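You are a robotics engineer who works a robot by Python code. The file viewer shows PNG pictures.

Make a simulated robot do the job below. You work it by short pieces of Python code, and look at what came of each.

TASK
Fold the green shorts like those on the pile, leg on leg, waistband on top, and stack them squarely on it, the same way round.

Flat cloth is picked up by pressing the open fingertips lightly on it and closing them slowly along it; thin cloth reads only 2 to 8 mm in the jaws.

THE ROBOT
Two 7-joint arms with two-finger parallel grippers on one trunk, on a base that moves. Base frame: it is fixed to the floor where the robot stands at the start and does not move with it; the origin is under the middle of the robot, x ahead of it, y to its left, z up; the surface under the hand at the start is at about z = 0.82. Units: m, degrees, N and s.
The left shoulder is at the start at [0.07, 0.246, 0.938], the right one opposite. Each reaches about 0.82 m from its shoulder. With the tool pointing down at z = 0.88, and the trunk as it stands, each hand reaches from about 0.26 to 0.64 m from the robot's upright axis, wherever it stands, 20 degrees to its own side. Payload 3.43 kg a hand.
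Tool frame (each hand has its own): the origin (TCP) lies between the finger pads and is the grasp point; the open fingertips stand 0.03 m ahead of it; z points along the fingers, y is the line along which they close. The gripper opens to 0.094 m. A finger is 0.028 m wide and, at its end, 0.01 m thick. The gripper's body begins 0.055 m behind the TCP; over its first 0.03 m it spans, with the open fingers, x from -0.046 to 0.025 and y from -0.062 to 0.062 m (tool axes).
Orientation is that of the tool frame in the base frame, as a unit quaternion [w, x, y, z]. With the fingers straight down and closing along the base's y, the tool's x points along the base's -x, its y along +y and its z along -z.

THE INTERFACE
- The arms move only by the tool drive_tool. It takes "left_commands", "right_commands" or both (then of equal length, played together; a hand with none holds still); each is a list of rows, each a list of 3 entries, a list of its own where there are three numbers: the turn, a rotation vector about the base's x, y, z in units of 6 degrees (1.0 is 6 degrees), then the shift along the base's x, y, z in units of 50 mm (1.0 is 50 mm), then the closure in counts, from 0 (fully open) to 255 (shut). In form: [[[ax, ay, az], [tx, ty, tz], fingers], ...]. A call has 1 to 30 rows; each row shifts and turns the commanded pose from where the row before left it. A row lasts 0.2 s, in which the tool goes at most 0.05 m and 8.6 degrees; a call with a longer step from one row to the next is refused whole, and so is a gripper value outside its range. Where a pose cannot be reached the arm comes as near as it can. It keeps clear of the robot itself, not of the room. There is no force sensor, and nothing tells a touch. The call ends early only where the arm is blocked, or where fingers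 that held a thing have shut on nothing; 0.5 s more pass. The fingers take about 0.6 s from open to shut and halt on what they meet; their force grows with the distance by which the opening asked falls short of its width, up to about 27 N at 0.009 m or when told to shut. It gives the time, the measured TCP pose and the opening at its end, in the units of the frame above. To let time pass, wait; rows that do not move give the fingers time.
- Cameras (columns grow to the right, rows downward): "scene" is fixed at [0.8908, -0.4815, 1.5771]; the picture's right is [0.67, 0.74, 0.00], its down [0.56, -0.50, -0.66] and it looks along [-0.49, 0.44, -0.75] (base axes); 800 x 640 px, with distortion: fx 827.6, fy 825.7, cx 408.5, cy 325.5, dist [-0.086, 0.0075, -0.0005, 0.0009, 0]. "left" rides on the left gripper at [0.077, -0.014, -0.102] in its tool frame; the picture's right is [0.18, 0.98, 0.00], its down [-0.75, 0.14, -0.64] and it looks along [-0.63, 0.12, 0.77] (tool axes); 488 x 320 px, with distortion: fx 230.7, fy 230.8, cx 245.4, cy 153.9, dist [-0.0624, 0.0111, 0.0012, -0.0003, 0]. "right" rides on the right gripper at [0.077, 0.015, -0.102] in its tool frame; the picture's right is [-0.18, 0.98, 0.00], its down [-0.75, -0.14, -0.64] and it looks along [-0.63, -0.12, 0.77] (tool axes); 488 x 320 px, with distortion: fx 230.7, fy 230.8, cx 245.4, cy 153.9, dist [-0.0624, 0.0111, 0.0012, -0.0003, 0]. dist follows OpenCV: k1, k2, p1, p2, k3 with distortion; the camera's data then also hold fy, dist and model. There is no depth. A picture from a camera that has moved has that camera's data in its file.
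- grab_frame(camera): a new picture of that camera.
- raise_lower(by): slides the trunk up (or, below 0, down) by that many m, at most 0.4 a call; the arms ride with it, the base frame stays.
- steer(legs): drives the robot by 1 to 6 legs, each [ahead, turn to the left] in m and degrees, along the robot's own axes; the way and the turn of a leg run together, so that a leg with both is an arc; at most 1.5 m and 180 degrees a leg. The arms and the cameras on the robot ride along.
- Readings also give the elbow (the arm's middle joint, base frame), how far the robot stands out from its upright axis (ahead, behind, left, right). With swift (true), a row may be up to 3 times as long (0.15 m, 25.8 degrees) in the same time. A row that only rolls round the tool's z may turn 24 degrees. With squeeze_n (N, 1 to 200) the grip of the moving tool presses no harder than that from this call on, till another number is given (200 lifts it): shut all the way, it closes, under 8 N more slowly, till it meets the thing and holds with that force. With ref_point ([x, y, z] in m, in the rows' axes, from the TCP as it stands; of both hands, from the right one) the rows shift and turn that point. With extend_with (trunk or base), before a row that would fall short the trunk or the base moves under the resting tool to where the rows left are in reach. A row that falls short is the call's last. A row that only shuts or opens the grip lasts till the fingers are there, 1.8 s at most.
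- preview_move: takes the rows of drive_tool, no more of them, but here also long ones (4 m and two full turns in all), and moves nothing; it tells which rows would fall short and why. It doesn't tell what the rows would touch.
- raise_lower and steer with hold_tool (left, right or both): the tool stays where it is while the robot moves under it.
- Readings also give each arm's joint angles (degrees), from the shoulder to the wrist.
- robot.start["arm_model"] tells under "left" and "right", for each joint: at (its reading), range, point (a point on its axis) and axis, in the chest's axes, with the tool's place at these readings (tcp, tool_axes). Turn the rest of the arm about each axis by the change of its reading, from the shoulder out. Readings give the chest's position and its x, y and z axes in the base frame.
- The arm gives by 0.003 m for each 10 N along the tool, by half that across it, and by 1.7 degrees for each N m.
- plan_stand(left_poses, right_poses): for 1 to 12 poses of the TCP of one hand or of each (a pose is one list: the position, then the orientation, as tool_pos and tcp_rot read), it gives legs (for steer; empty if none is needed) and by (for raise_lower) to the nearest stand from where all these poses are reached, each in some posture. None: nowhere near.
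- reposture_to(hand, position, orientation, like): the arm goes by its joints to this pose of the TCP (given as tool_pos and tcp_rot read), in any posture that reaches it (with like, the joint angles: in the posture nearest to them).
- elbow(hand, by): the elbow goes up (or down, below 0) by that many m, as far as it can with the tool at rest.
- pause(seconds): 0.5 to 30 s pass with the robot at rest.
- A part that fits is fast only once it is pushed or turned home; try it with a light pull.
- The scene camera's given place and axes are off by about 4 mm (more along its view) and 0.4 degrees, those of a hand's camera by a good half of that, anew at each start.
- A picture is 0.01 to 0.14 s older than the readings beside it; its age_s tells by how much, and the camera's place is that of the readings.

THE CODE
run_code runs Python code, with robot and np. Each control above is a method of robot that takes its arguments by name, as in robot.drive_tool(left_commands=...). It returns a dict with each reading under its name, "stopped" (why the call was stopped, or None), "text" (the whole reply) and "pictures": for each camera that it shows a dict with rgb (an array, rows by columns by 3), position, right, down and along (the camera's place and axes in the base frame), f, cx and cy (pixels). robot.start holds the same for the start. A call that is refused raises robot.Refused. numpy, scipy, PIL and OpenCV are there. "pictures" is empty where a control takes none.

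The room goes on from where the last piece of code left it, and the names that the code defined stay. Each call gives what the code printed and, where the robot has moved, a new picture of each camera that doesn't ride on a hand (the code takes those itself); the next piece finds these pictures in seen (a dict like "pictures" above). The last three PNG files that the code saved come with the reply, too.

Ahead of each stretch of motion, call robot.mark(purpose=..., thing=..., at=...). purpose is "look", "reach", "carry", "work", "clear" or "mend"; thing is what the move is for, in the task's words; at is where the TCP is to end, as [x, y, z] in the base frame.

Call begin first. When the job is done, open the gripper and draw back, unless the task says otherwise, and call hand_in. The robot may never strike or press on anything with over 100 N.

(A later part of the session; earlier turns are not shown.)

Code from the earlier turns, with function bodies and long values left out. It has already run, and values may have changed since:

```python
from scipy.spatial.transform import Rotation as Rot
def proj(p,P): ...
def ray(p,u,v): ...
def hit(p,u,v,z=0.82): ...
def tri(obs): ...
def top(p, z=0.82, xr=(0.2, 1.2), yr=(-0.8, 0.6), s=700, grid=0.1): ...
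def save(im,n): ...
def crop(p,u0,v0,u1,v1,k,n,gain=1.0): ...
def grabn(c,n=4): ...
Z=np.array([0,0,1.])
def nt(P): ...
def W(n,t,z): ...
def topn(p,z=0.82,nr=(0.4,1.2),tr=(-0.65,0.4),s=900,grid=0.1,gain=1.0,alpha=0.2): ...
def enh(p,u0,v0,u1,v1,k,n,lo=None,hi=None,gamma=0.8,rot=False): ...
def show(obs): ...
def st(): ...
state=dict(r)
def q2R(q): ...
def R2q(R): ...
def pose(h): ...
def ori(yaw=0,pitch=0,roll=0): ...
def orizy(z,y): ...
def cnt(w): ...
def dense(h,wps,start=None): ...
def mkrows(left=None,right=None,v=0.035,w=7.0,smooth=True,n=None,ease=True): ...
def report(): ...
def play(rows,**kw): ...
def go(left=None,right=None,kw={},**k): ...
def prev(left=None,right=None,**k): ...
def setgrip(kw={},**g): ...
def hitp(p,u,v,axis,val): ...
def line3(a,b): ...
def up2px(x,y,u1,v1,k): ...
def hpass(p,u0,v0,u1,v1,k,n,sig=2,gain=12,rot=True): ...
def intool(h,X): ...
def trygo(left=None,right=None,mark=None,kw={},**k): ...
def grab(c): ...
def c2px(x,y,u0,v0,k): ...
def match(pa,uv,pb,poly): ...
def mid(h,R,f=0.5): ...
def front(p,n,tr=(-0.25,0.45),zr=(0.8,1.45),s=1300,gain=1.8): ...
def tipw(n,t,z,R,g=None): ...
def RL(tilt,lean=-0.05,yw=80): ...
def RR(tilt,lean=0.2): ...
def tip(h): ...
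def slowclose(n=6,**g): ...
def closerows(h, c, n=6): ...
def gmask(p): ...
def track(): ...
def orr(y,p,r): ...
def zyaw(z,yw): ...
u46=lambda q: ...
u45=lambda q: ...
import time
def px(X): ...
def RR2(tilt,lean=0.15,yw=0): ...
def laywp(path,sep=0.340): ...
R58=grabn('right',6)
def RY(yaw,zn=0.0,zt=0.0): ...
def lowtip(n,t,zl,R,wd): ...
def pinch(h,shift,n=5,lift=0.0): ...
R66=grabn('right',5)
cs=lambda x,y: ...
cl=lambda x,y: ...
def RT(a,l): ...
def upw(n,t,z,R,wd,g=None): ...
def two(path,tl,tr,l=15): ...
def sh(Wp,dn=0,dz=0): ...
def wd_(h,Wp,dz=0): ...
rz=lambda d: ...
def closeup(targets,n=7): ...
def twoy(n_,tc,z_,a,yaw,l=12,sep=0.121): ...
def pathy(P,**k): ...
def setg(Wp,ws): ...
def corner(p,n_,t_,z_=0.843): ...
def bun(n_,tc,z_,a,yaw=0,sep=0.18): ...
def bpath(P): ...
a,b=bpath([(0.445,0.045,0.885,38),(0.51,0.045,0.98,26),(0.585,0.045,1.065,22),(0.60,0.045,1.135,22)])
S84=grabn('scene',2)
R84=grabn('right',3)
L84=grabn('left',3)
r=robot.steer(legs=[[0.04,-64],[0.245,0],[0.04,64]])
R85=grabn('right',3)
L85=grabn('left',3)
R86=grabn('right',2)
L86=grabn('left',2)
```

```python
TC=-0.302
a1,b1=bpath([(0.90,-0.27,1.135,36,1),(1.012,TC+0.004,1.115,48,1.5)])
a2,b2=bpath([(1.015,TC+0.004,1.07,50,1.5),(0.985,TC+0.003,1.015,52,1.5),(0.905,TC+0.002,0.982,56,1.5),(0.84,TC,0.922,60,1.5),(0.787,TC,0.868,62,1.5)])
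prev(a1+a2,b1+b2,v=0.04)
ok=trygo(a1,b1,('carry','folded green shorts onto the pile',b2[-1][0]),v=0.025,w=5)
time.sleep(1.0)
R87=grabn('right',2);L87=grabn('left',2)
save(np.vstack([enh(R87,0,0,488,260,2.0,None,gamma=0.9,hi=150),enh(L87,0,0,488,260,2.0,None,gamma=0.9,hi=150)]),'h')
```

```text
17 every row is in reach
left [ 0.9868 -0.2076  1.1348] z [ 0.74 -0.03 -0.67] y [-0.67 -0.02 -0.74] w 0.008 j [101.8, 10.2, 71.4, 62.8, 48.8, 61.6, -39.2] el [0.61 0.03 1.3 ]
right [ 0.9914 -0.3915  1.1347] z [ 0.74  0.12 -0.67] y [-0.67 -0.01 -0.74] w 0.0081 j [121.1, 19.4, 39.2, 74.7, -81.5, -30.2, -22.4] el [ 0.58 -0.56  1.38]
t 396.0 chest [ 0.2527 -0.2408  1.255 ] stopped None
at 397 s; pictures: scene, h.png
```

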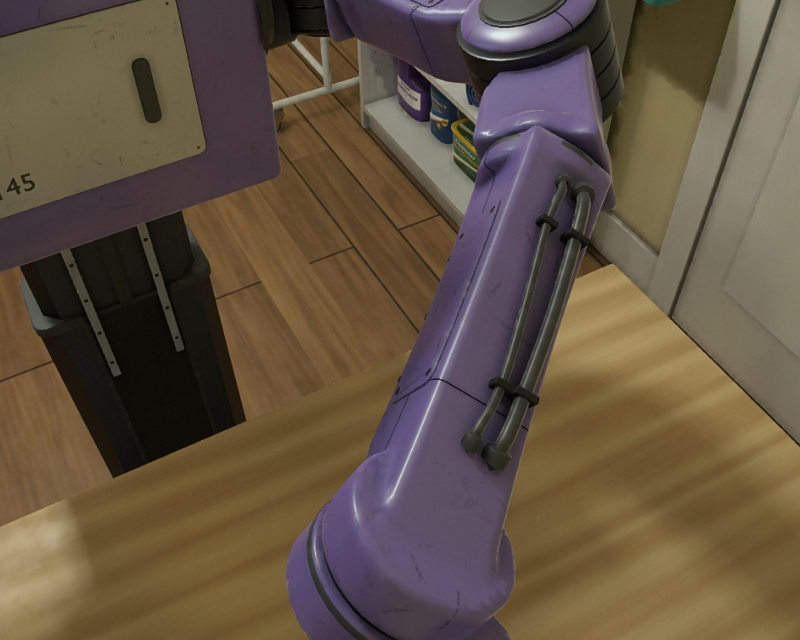

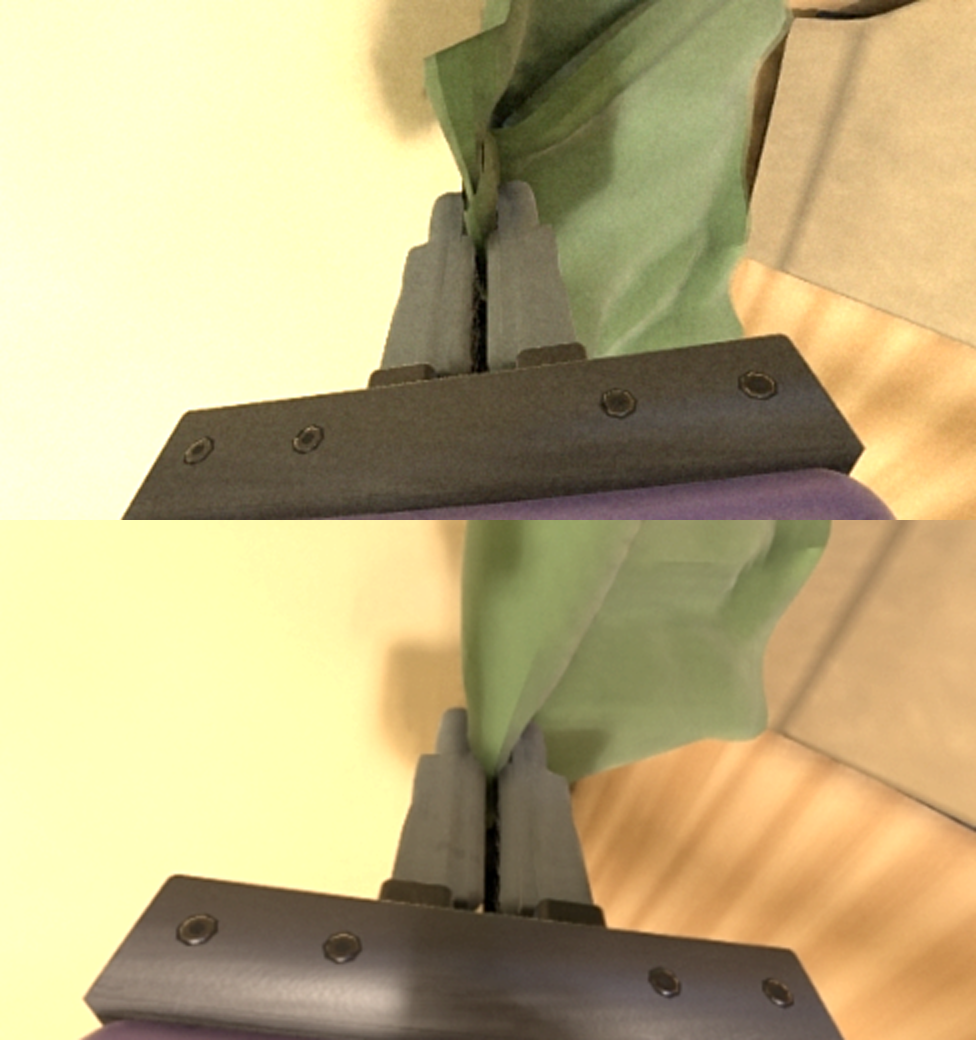

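```python
a2,b2=bpath([(1.018,TC+0.004,1.065,50,1.5),(0.995,TC+0.003,1.018,52,1.5),(0.905,TC+0.002,0.985,56,1.5),(0.84,TC,0.924,60,1.5),(0.790,TC,0.870,62,1.5)])
ok=trygo(a2,b2,('carry','folded green shorts onto the pile',b2[-1][0]),v=0.02,w=5)
R88=grabn('right',4);L88=grabn('left',4)
save(np.vstack([enh(R88,0,0,488,260,2.0,None,gamma=0.9,hi=150),enh(L88,0,0,488,260,2.0,None,gamma=0.9,hi=150)]),'h')
save(np.hstack([topn(L88,0.85,(0.68,1.1),(-0.53,-0.1),1400,0.05,1.5),topn(R88,0.85,(0.68,1.1),(-0.53,-0.1),1400,0.05,1.5)]),'t');print(nt(tip('left')),nt(tip('right')))
```

```text
left [ 0.7615 -0.2103  0.8848] z [ 0.88 -0.03 -0.47] y [-0.47 -0.01 -0.88] w 0.0079 j [83.9, 10.6, 46.2, 100.9, -19.8, 91.7, 15.2] el [0.61 0.04 1.2 ]
right [ 0.7665 -0.3957  0.8843] z [ 0.87  0.13 -0.47] y [-0.47 -0.02 -0.88] w 0.008 j [100.3, 17.1, 21.3, 111.7, -163.9, -79.2, 86.8] el [ 0.6  -0.56  1.28]
t 404.2 chest [ 0.253  -0.2409  1.2561] stopped None
[ 0.788  -0.2112  0.8707] [ 0.7927 -0.3918  0.8702]
at 404 s; pictures: scene, h.png, t.png
```

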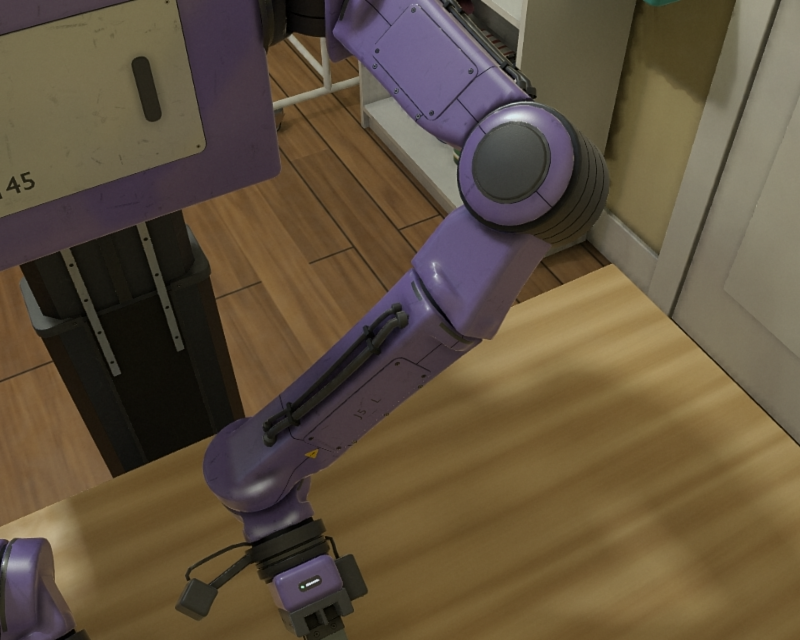

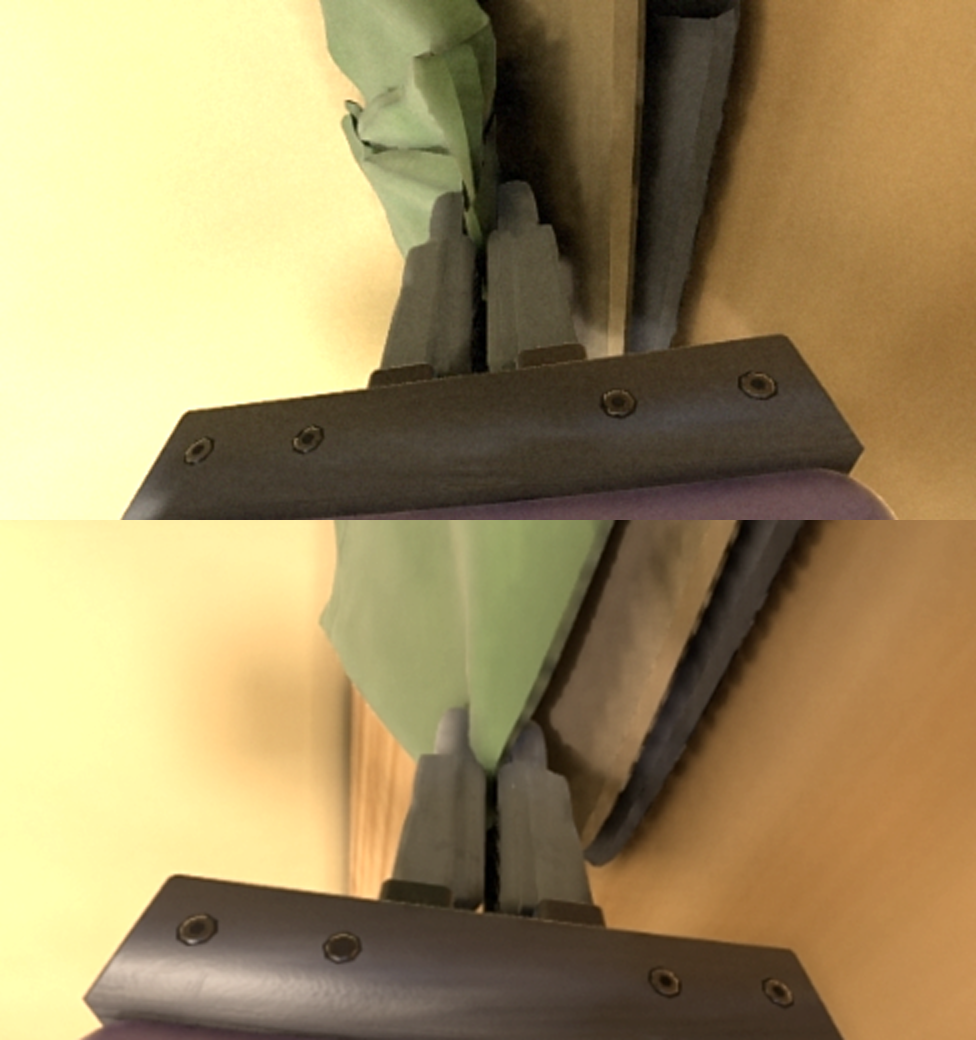

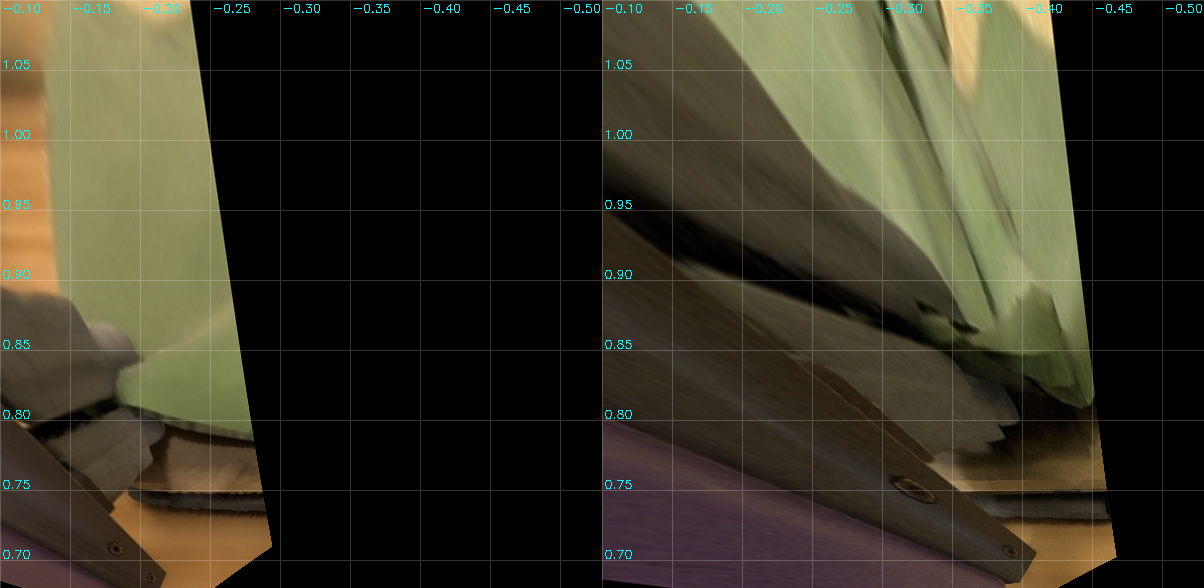

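```python
for h,p,uv in (('left',L88,(490/2,(770-520)/2)),('right',R88,(480/2,248/2))):
    P,R=pose(h);x=R.as_matrix()[:,0];X=hitp(p,*uv,x,P@x+0.014);print(h,intool(h,X),nt(X))
print('tan near edge',nt(hit(L88,690/2,(640-520)/2,0.845)),nt(hit(R88,640/2,150/2,0.845)))
print('dark bottom',nt(hit(L88,750/2,(620-520)/2,0.822)),nt(hit(R88,715/2,150/2,0.822)))
enh(L88,140,0,420,200,4,'l',gamma=0.8,hi=150);enh(R88,140,0,420,200,4,'r',gamma=0.8,hi=150);
```

```text
left [ 0.014  -0.0021 -0.0036] [ 0.759  -0.2241  0.8887]
right [ 0.014 -0.    -0.001] [ 0.7674 -0.4097  0.8842]
tan near edge [ 0.7514 -0.2616  0.845 ] [ 0.7534 -0.4273  0.845 ]
dark bottom [ 0.7533 -0.2677  0.822 ] [ 0.7505 -0.4193  0.822 ]
at 404 s; pictures: l.png, r.png
```

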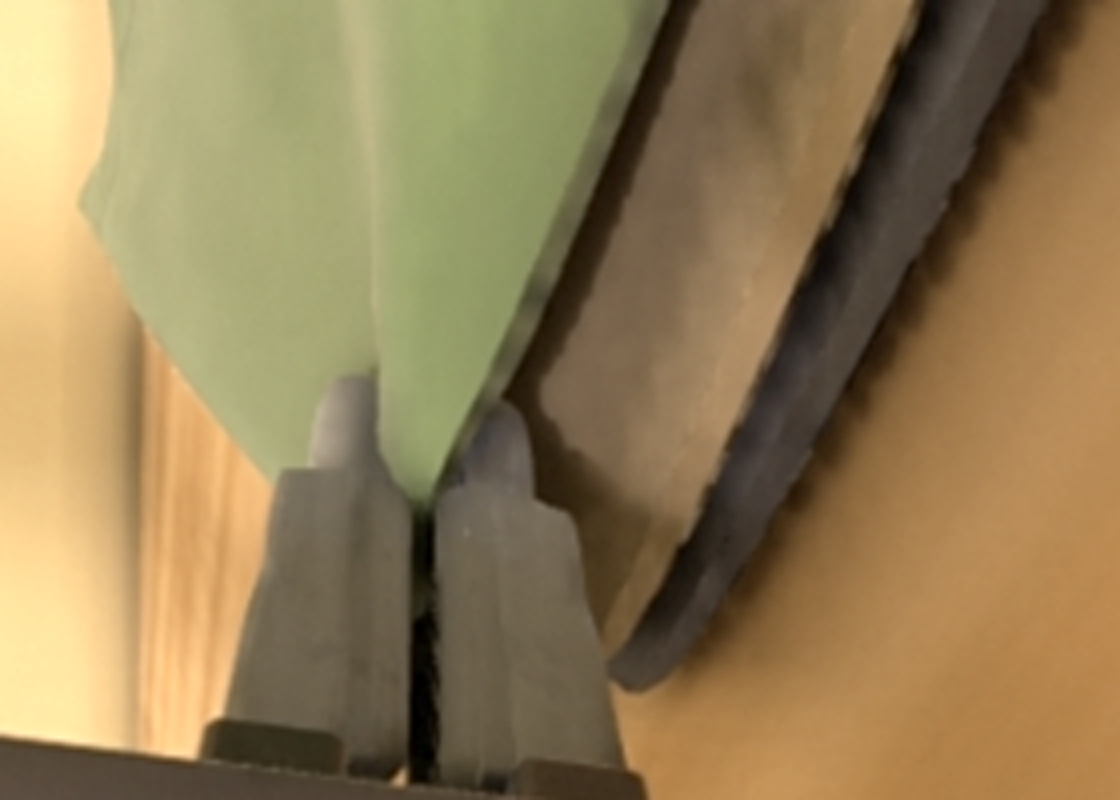

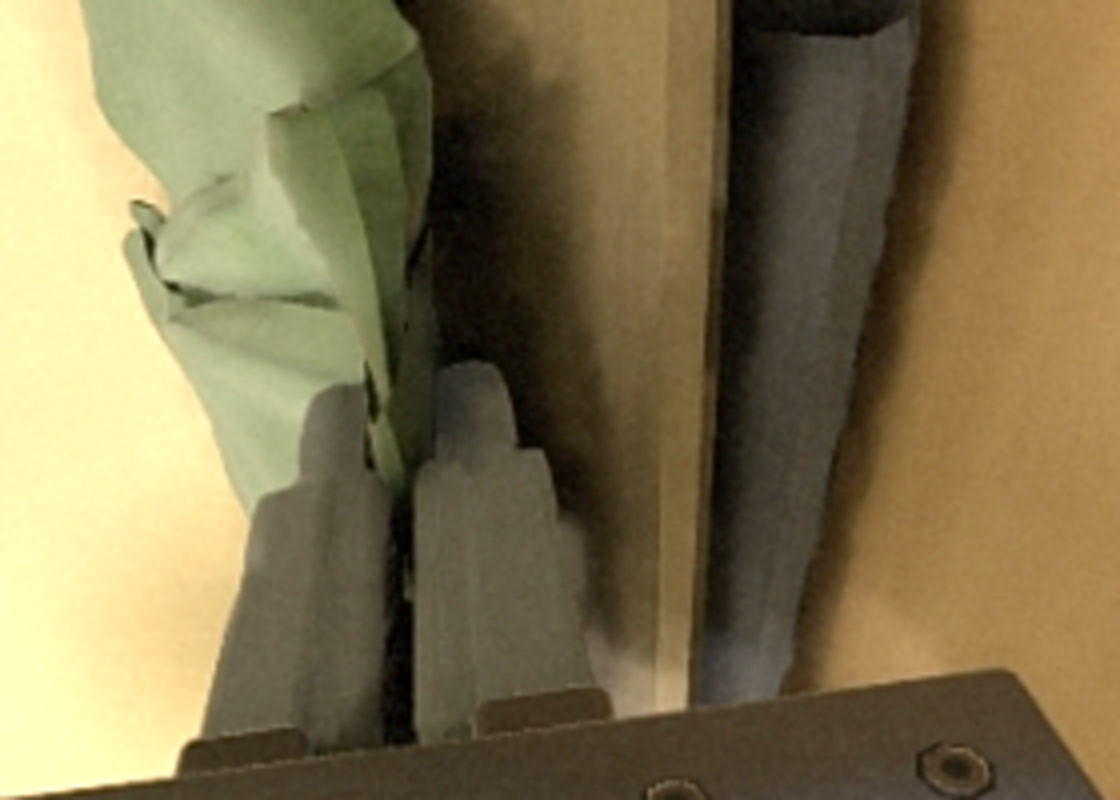

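```python
a,b=bpath([(0.789,TC,0.871,62,1.5),(0.765,TC,0.872,62,1.5),(0.735,TC,0.878,61,1.5),(0.715,TC,0.90,57,1.5)])
a=setg(a,(0.027,0.028,0.03,0.035));b=setg(b,(0.027,0.028,0.03,0.035))
a3=[tipw(0.68,-0.17,0.99,RY(65,0.65,-0.05),cnt(0.06)),tipw(0.66,-0.12,1.10,RY(10,0.25,-0.1),cnt(0.09))]
b3=[tipw(0.68,-0.39,0.99,RY(65,0.65,0.1),cnt(0.06)),tipw(0.68,-0.37,1.12,RY(8,0.2,0.05),cnt(0.09))]
prev(a+a3,b+b3,v=0.03,w=8)
robot.mark(purpose='clear',thing='folded green shorts on the pile',at=[float(x) for x in b3[-1][0]])
play(mkrows(a[:1],b[:1],n=3,ease=False))
trygo(a[1:],b[1:],None,v=0.014,w=5)
R89=grabn('right',3);L89=grabn('left',3)
save(np.vstack([enh(R89,0,0,488,260,2.0,None,gamma=0.9,hi=150),enh(L89,0,0,488,260,2.0,None,gamma=0.9,hi=150)]),'h')
```

```text
17 every row is in reach
left [ 0.76   -0.2108  0.8854] z [ 0.89 -0.03 -0.46] y [-0.46 -0.01 -0.89] w 0.0264 j [83.9, 10.1, 45.9, 100.8, -20.3, 92.8, 15.2] el [0.61 0.04 1.2 ]
right [ 0.764  -0.3956  0.8853] z [ 0.88  0.12 -0.46] y [-0.47 -0.01 -0.88] w 0.0268 j [100.0, 17.4, 21.7, 112.1, -163.3, -80.2, 86.9] el [ 0.6  -0.56  1.28]
t 405.5 chest [ 0.2522 -0.2408  1.2561] stopped None
left [ 0.6873 -0.2117  0.9155] z [ 0.84 -0.03 -0.55] y [-0.55 -0.01 -0.84] w 0.0353 j [89.5, 11.0, 46.5, 117.0, -17.1, 102.5, 12.5] el [0.61 0.04 1.23]
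right [ 0.6923 -0.3958  0.9164] z [ 0.83  0.12 -0.54] y [-0.54 -0.01 -0.84] w 0.0353 j [106.2, 22.1, 21.5, 129.1, -158.2, -86.6, 85.4] el [ 0.59 -0.58  1.31]
t 407.6 chest [ 0.2524 -0.2411  1.2561] stopped None
at 408 s; pictures: scene, h.png
```

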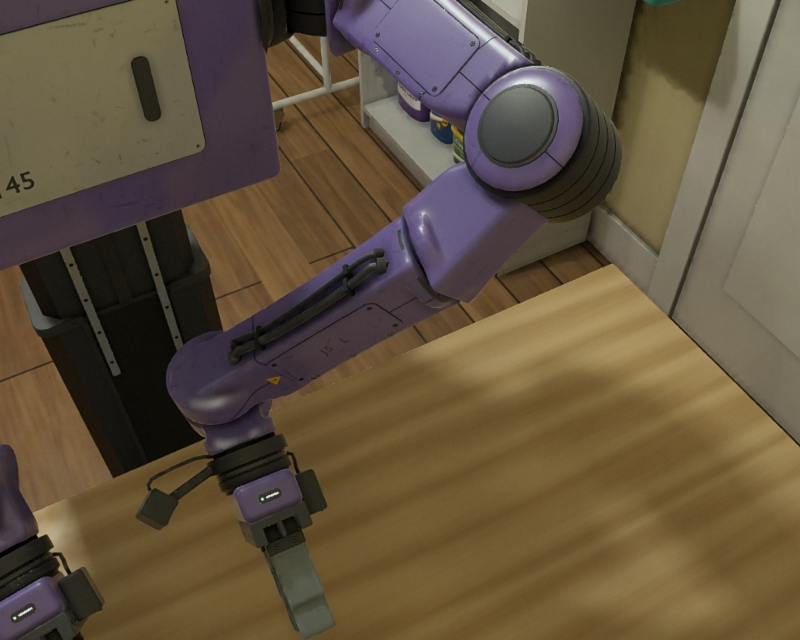

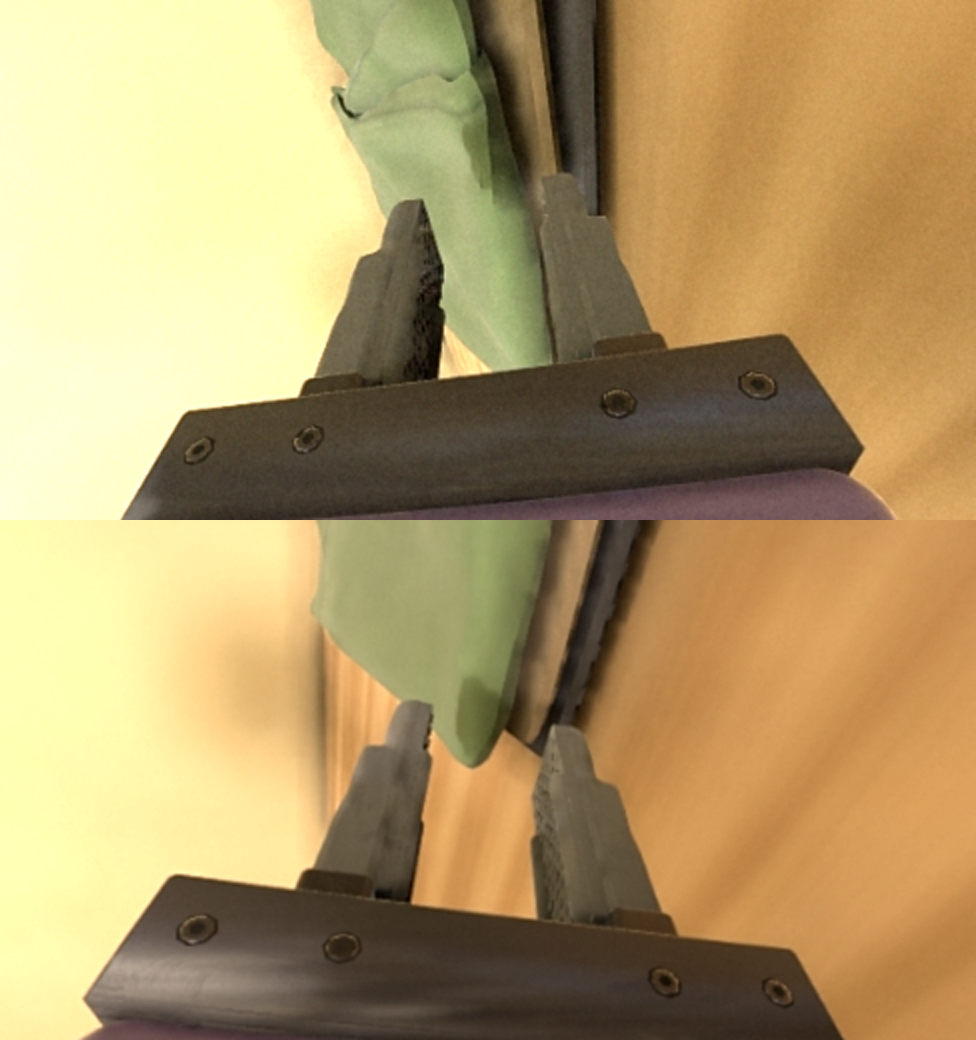

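```python
trygo(a3,b3,('clear','folded green shorts on the pile',b3[-1][0]),v=0.035,w=8)
R90=grabn('right',6);L90=grabn('left',6)
save(np.vstack([enh(R90,0,0,488,220,2.3,None,gamma=0.9,hi=170,rot=True),enh(L90,0,0,488,220,2.3,None,gamma=0.9,hi=170,rot=True)]),'h')
save(np.hstack([topn(L90,0.856,(0.68,1.1),(-0.55,-0.12),1450,0.05,1.5),topn(R90,0.856,(0.68,1.1),(-0.55,-0.12),1450,0.05,1.5)]),'t')
```

```text
left [ 0.6528 -0.117   1.129 ] z [ 0.25 -0.1  -0.96] y [-0.14  0.98 -0.13] w 0.0883 j [134.4, 47.8, 57.9, 132.5, 78.8, 76.7, -114.9] el [0.48 0.2  1.39]
right [ 0.6747 -0.3712  1.1491] z [ 0.2   0.05 -0.98] y [-0.14  0.99  0.02] w 0.0883 j [154.8, 32.2, 38.6, 125.7, -40.3, -62.5, 71.8] el [ 0.45 -0.62  1.48]
t 411.1 chest [ 0.2526 -0.2409  1.2545] stopped None
at 411 s; pictures: scene, h.png, t.png
```

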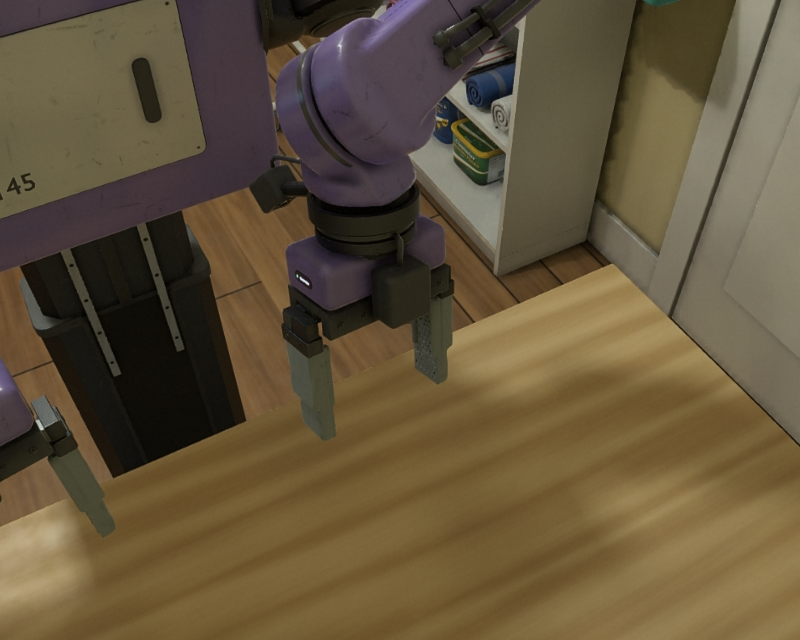

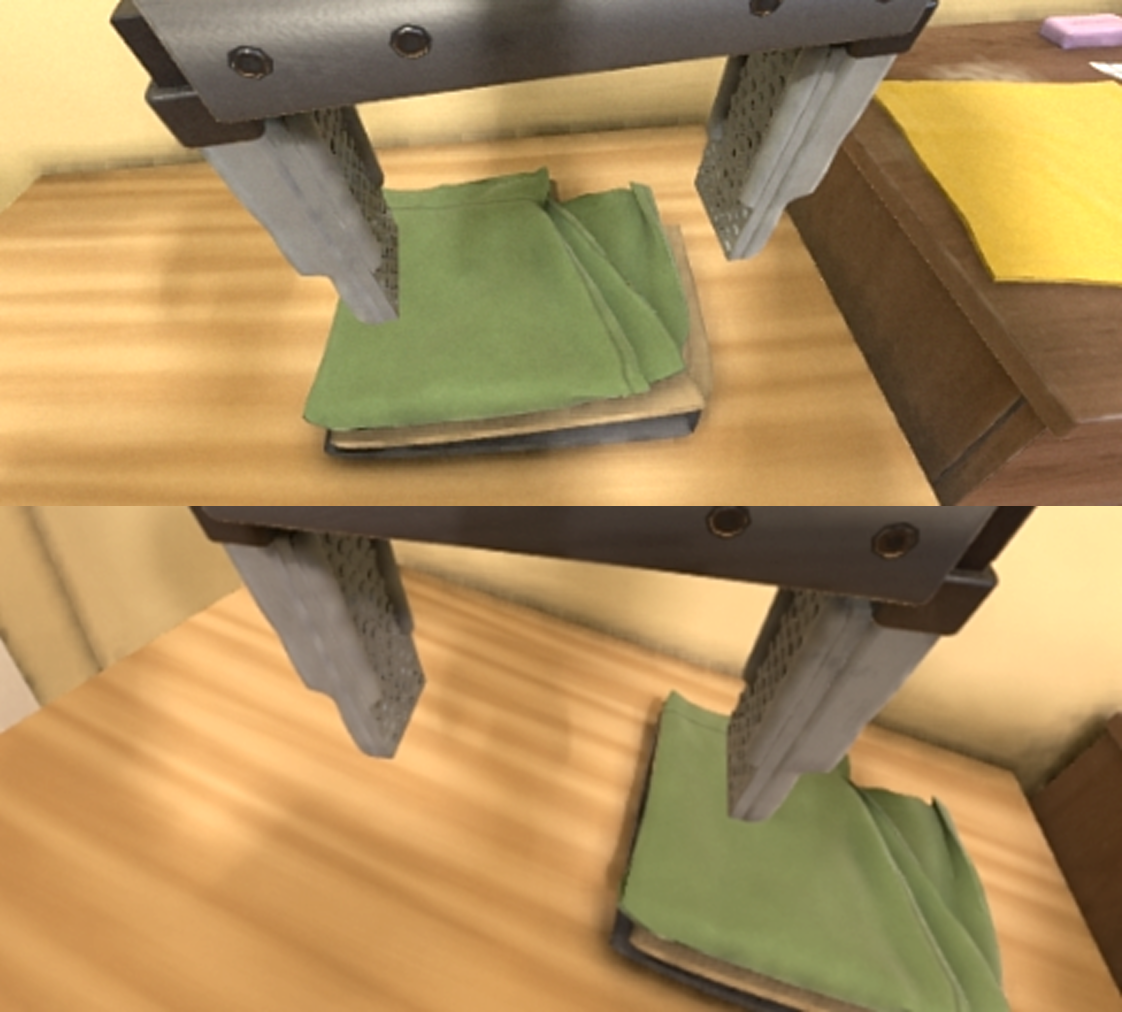

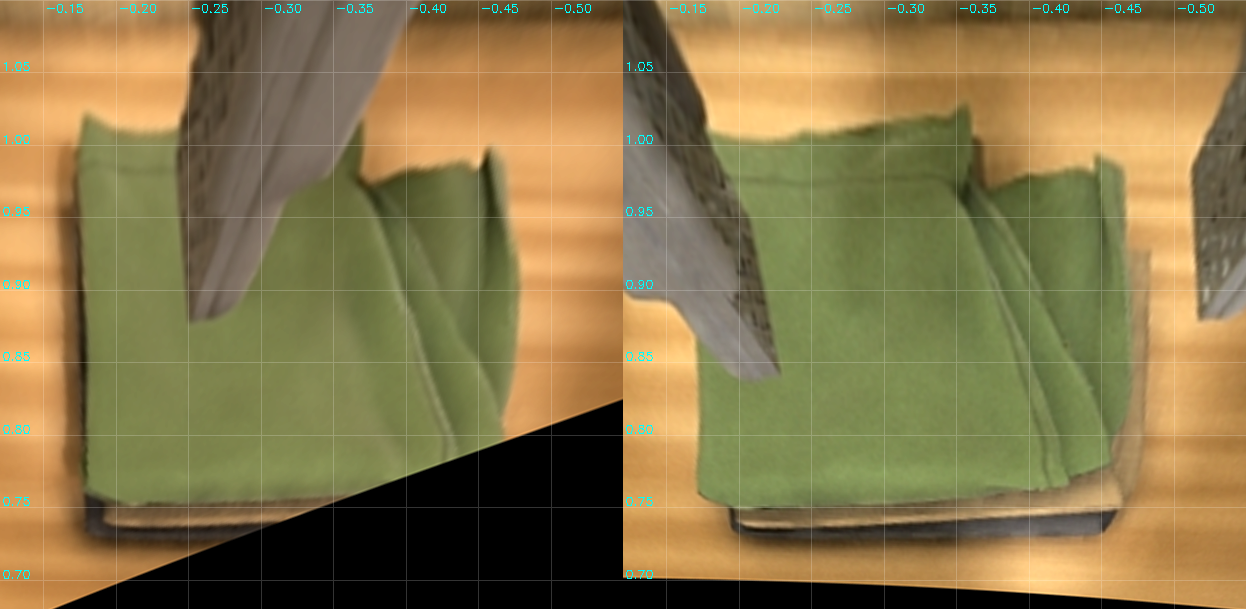

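```python
def both(nl,tl,nr,tr,z=0.856): return show([(L90,*proj(L90,W(nl,tl,z))),(R90,*proj(R90,W(nr,tr,z)))])
fl=lambda x,y:(1.1-y/1450,-0.12-x/1450); fr=lambda x,y:(1.1-y/1450,-0.12-(x-623)/1450)
print('green near-left');both(*fl(88,490),*fr(698,492))
print('green hem corner');both(*fl(490,148),*fr(1097,154))
print('green waist notch');both(*fl(362,182),*fr(962,198))
print('tan near-left');both(*fl(105,522),*fr(741,525))
print('dark near-left');both(*fl(87,528),*fr(733,528))
print('green far-left',nt(hit(L90,*proj(L90,W(*fl(86,112),0.856)),0.862)))
enh(R90,170,40,390,170,5,'r',gamma=0.9,hi=170,rot=True)
enh(L90,30,0,250,160,5,'l',gamma=0.9,hi=170,rot=True);
```

```text
green near-left
[ 0.7541 -0.1789  0.8695] [array([ 0., -0.]), array([0., 0.])]
green hem corner
[ 0.9784 -0.444   0.8708] [array([ 0.1, -0.3]), array([0. , 0.3])]
green waist notch
[ 0.9449 -0.3544  0.8777] [array([ 0.2, -1.2]), array([0.2, 1.2])]
tan near-left
[ 0.7453 -0.1947  0.8425] [array([ 0.2, -1. ]), array([0., 1.])]
dark near-left
[ 0.7478 -0.1834  0.8303] [array([ 0.1, -0.7]), array([0. , 0.7])]
green far-left [ 1.0149 -0.1786  0.862 ]
at 411 s; pictures: r.png, l.png
```

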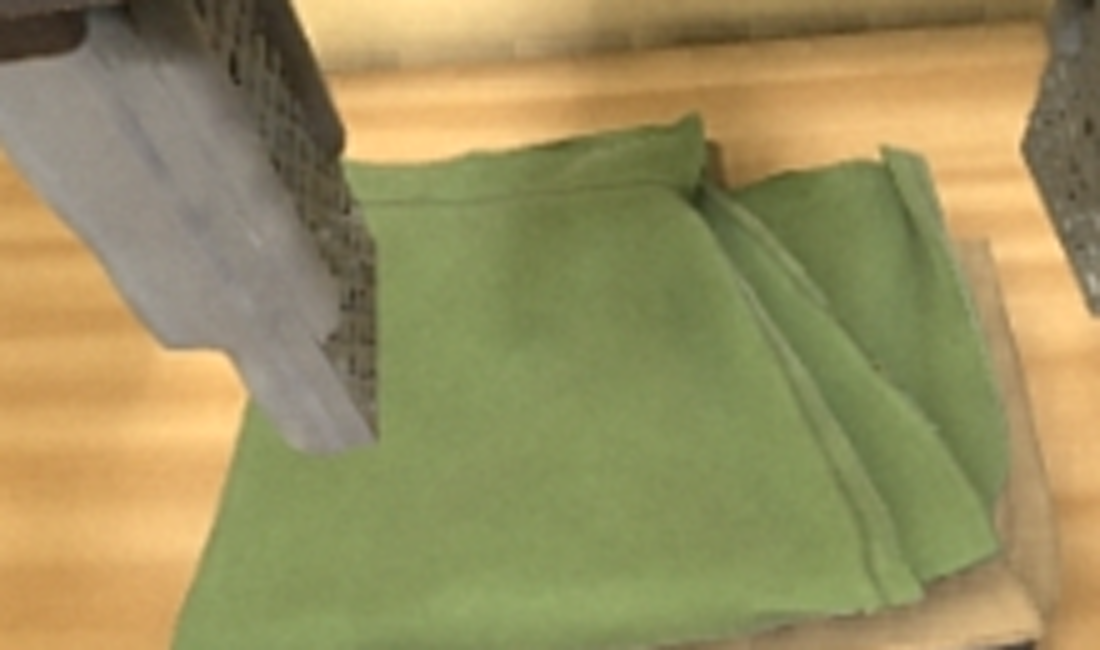

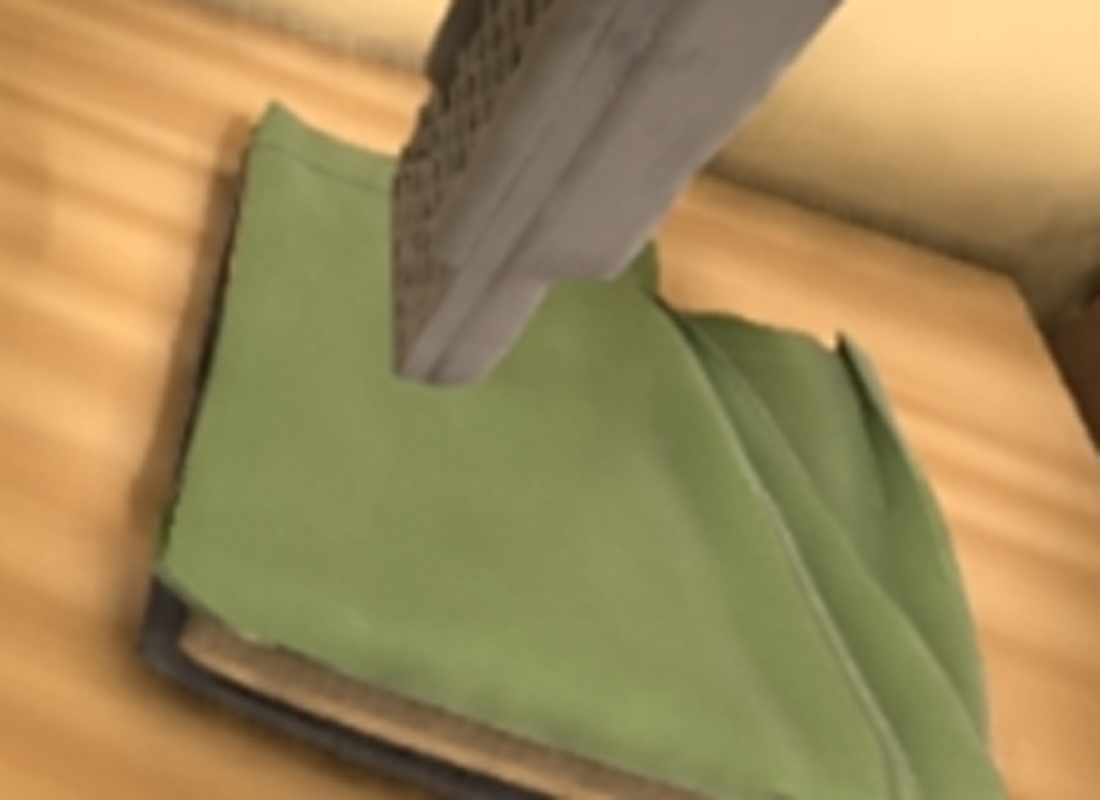

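```python
print('waist far-right');show([(R89,336/2,90/2),(R90,*up2px(696,115,390,170,5))])
print('waist far-left');show([(L89,312/2,(610-520)/2),(L90,*up2px(275,102,250,160,5))])
print('fold right end');show([(R89,481/2,55/2),(R90,*up2px(996,550,390,170,5))])
enh(R89,130,0,330,130,5,'r',gamma=0.9,hi=150);report()
```

```text
waist far-right
[ 1.0175 -0.3564  0.8625] [array([-0.3, -0.2]), array([ 0.2, -0.1])]
waist far-left
[ 0.9965 -0.1766  0.8737] [array([-0.3, -0.4]), array([ 0.3, -0.1])]
fold right end
[ 0.7611 -0.4405  0.8757] [array([-14.3, -12.7]), array([ 5. , -5.8])]
left [ 0.6528 -0.117   1.129 ] z [ 0.25 -0.1  -0.96] y [-0.14  0.98 -0.13] w 0.0883 j [134.4, 47.8, 57.9, 132.5, 78.8, 76.7, -114.9] el [0.48 0.2  1.39]
right [ 0.6747 -0.3712  1.1491] z [ 0.2   0.05 -0.98] y [-0.14  0.99  0.02] w 0.0883 j [154.8, 32.2, 38.6, 125.7, -40.3, -62.5, 71.8] el [ 0.45 -0.62  1.48]
t 411.1 chest [ 0.2526 -0.2409  1.2545] stopped None
at 411 s; pictures: r.png
```

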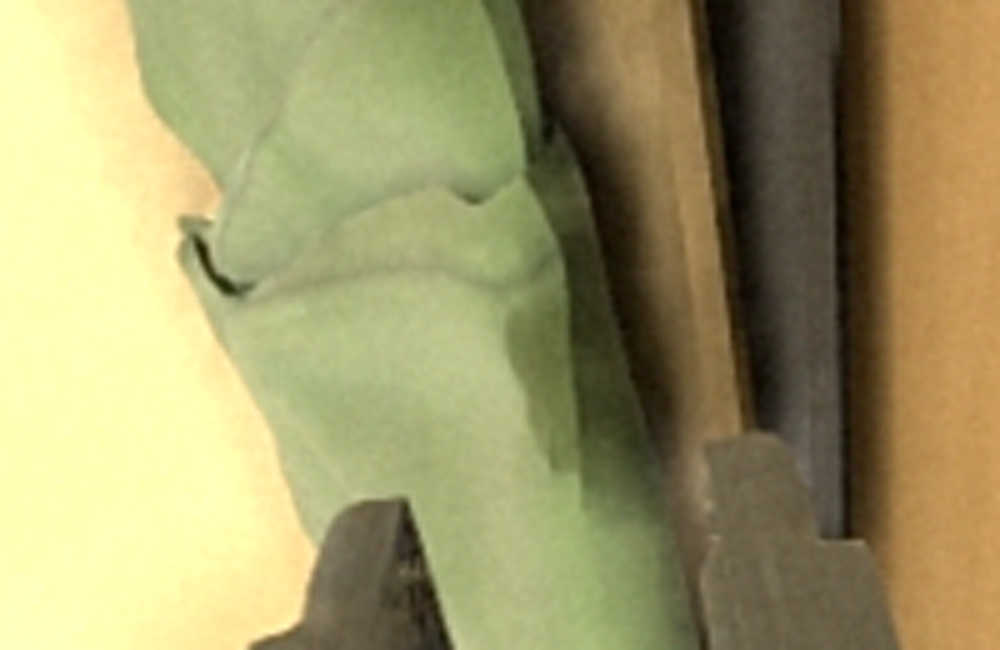

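Request:
hand_in()

```text
Handed in.
```

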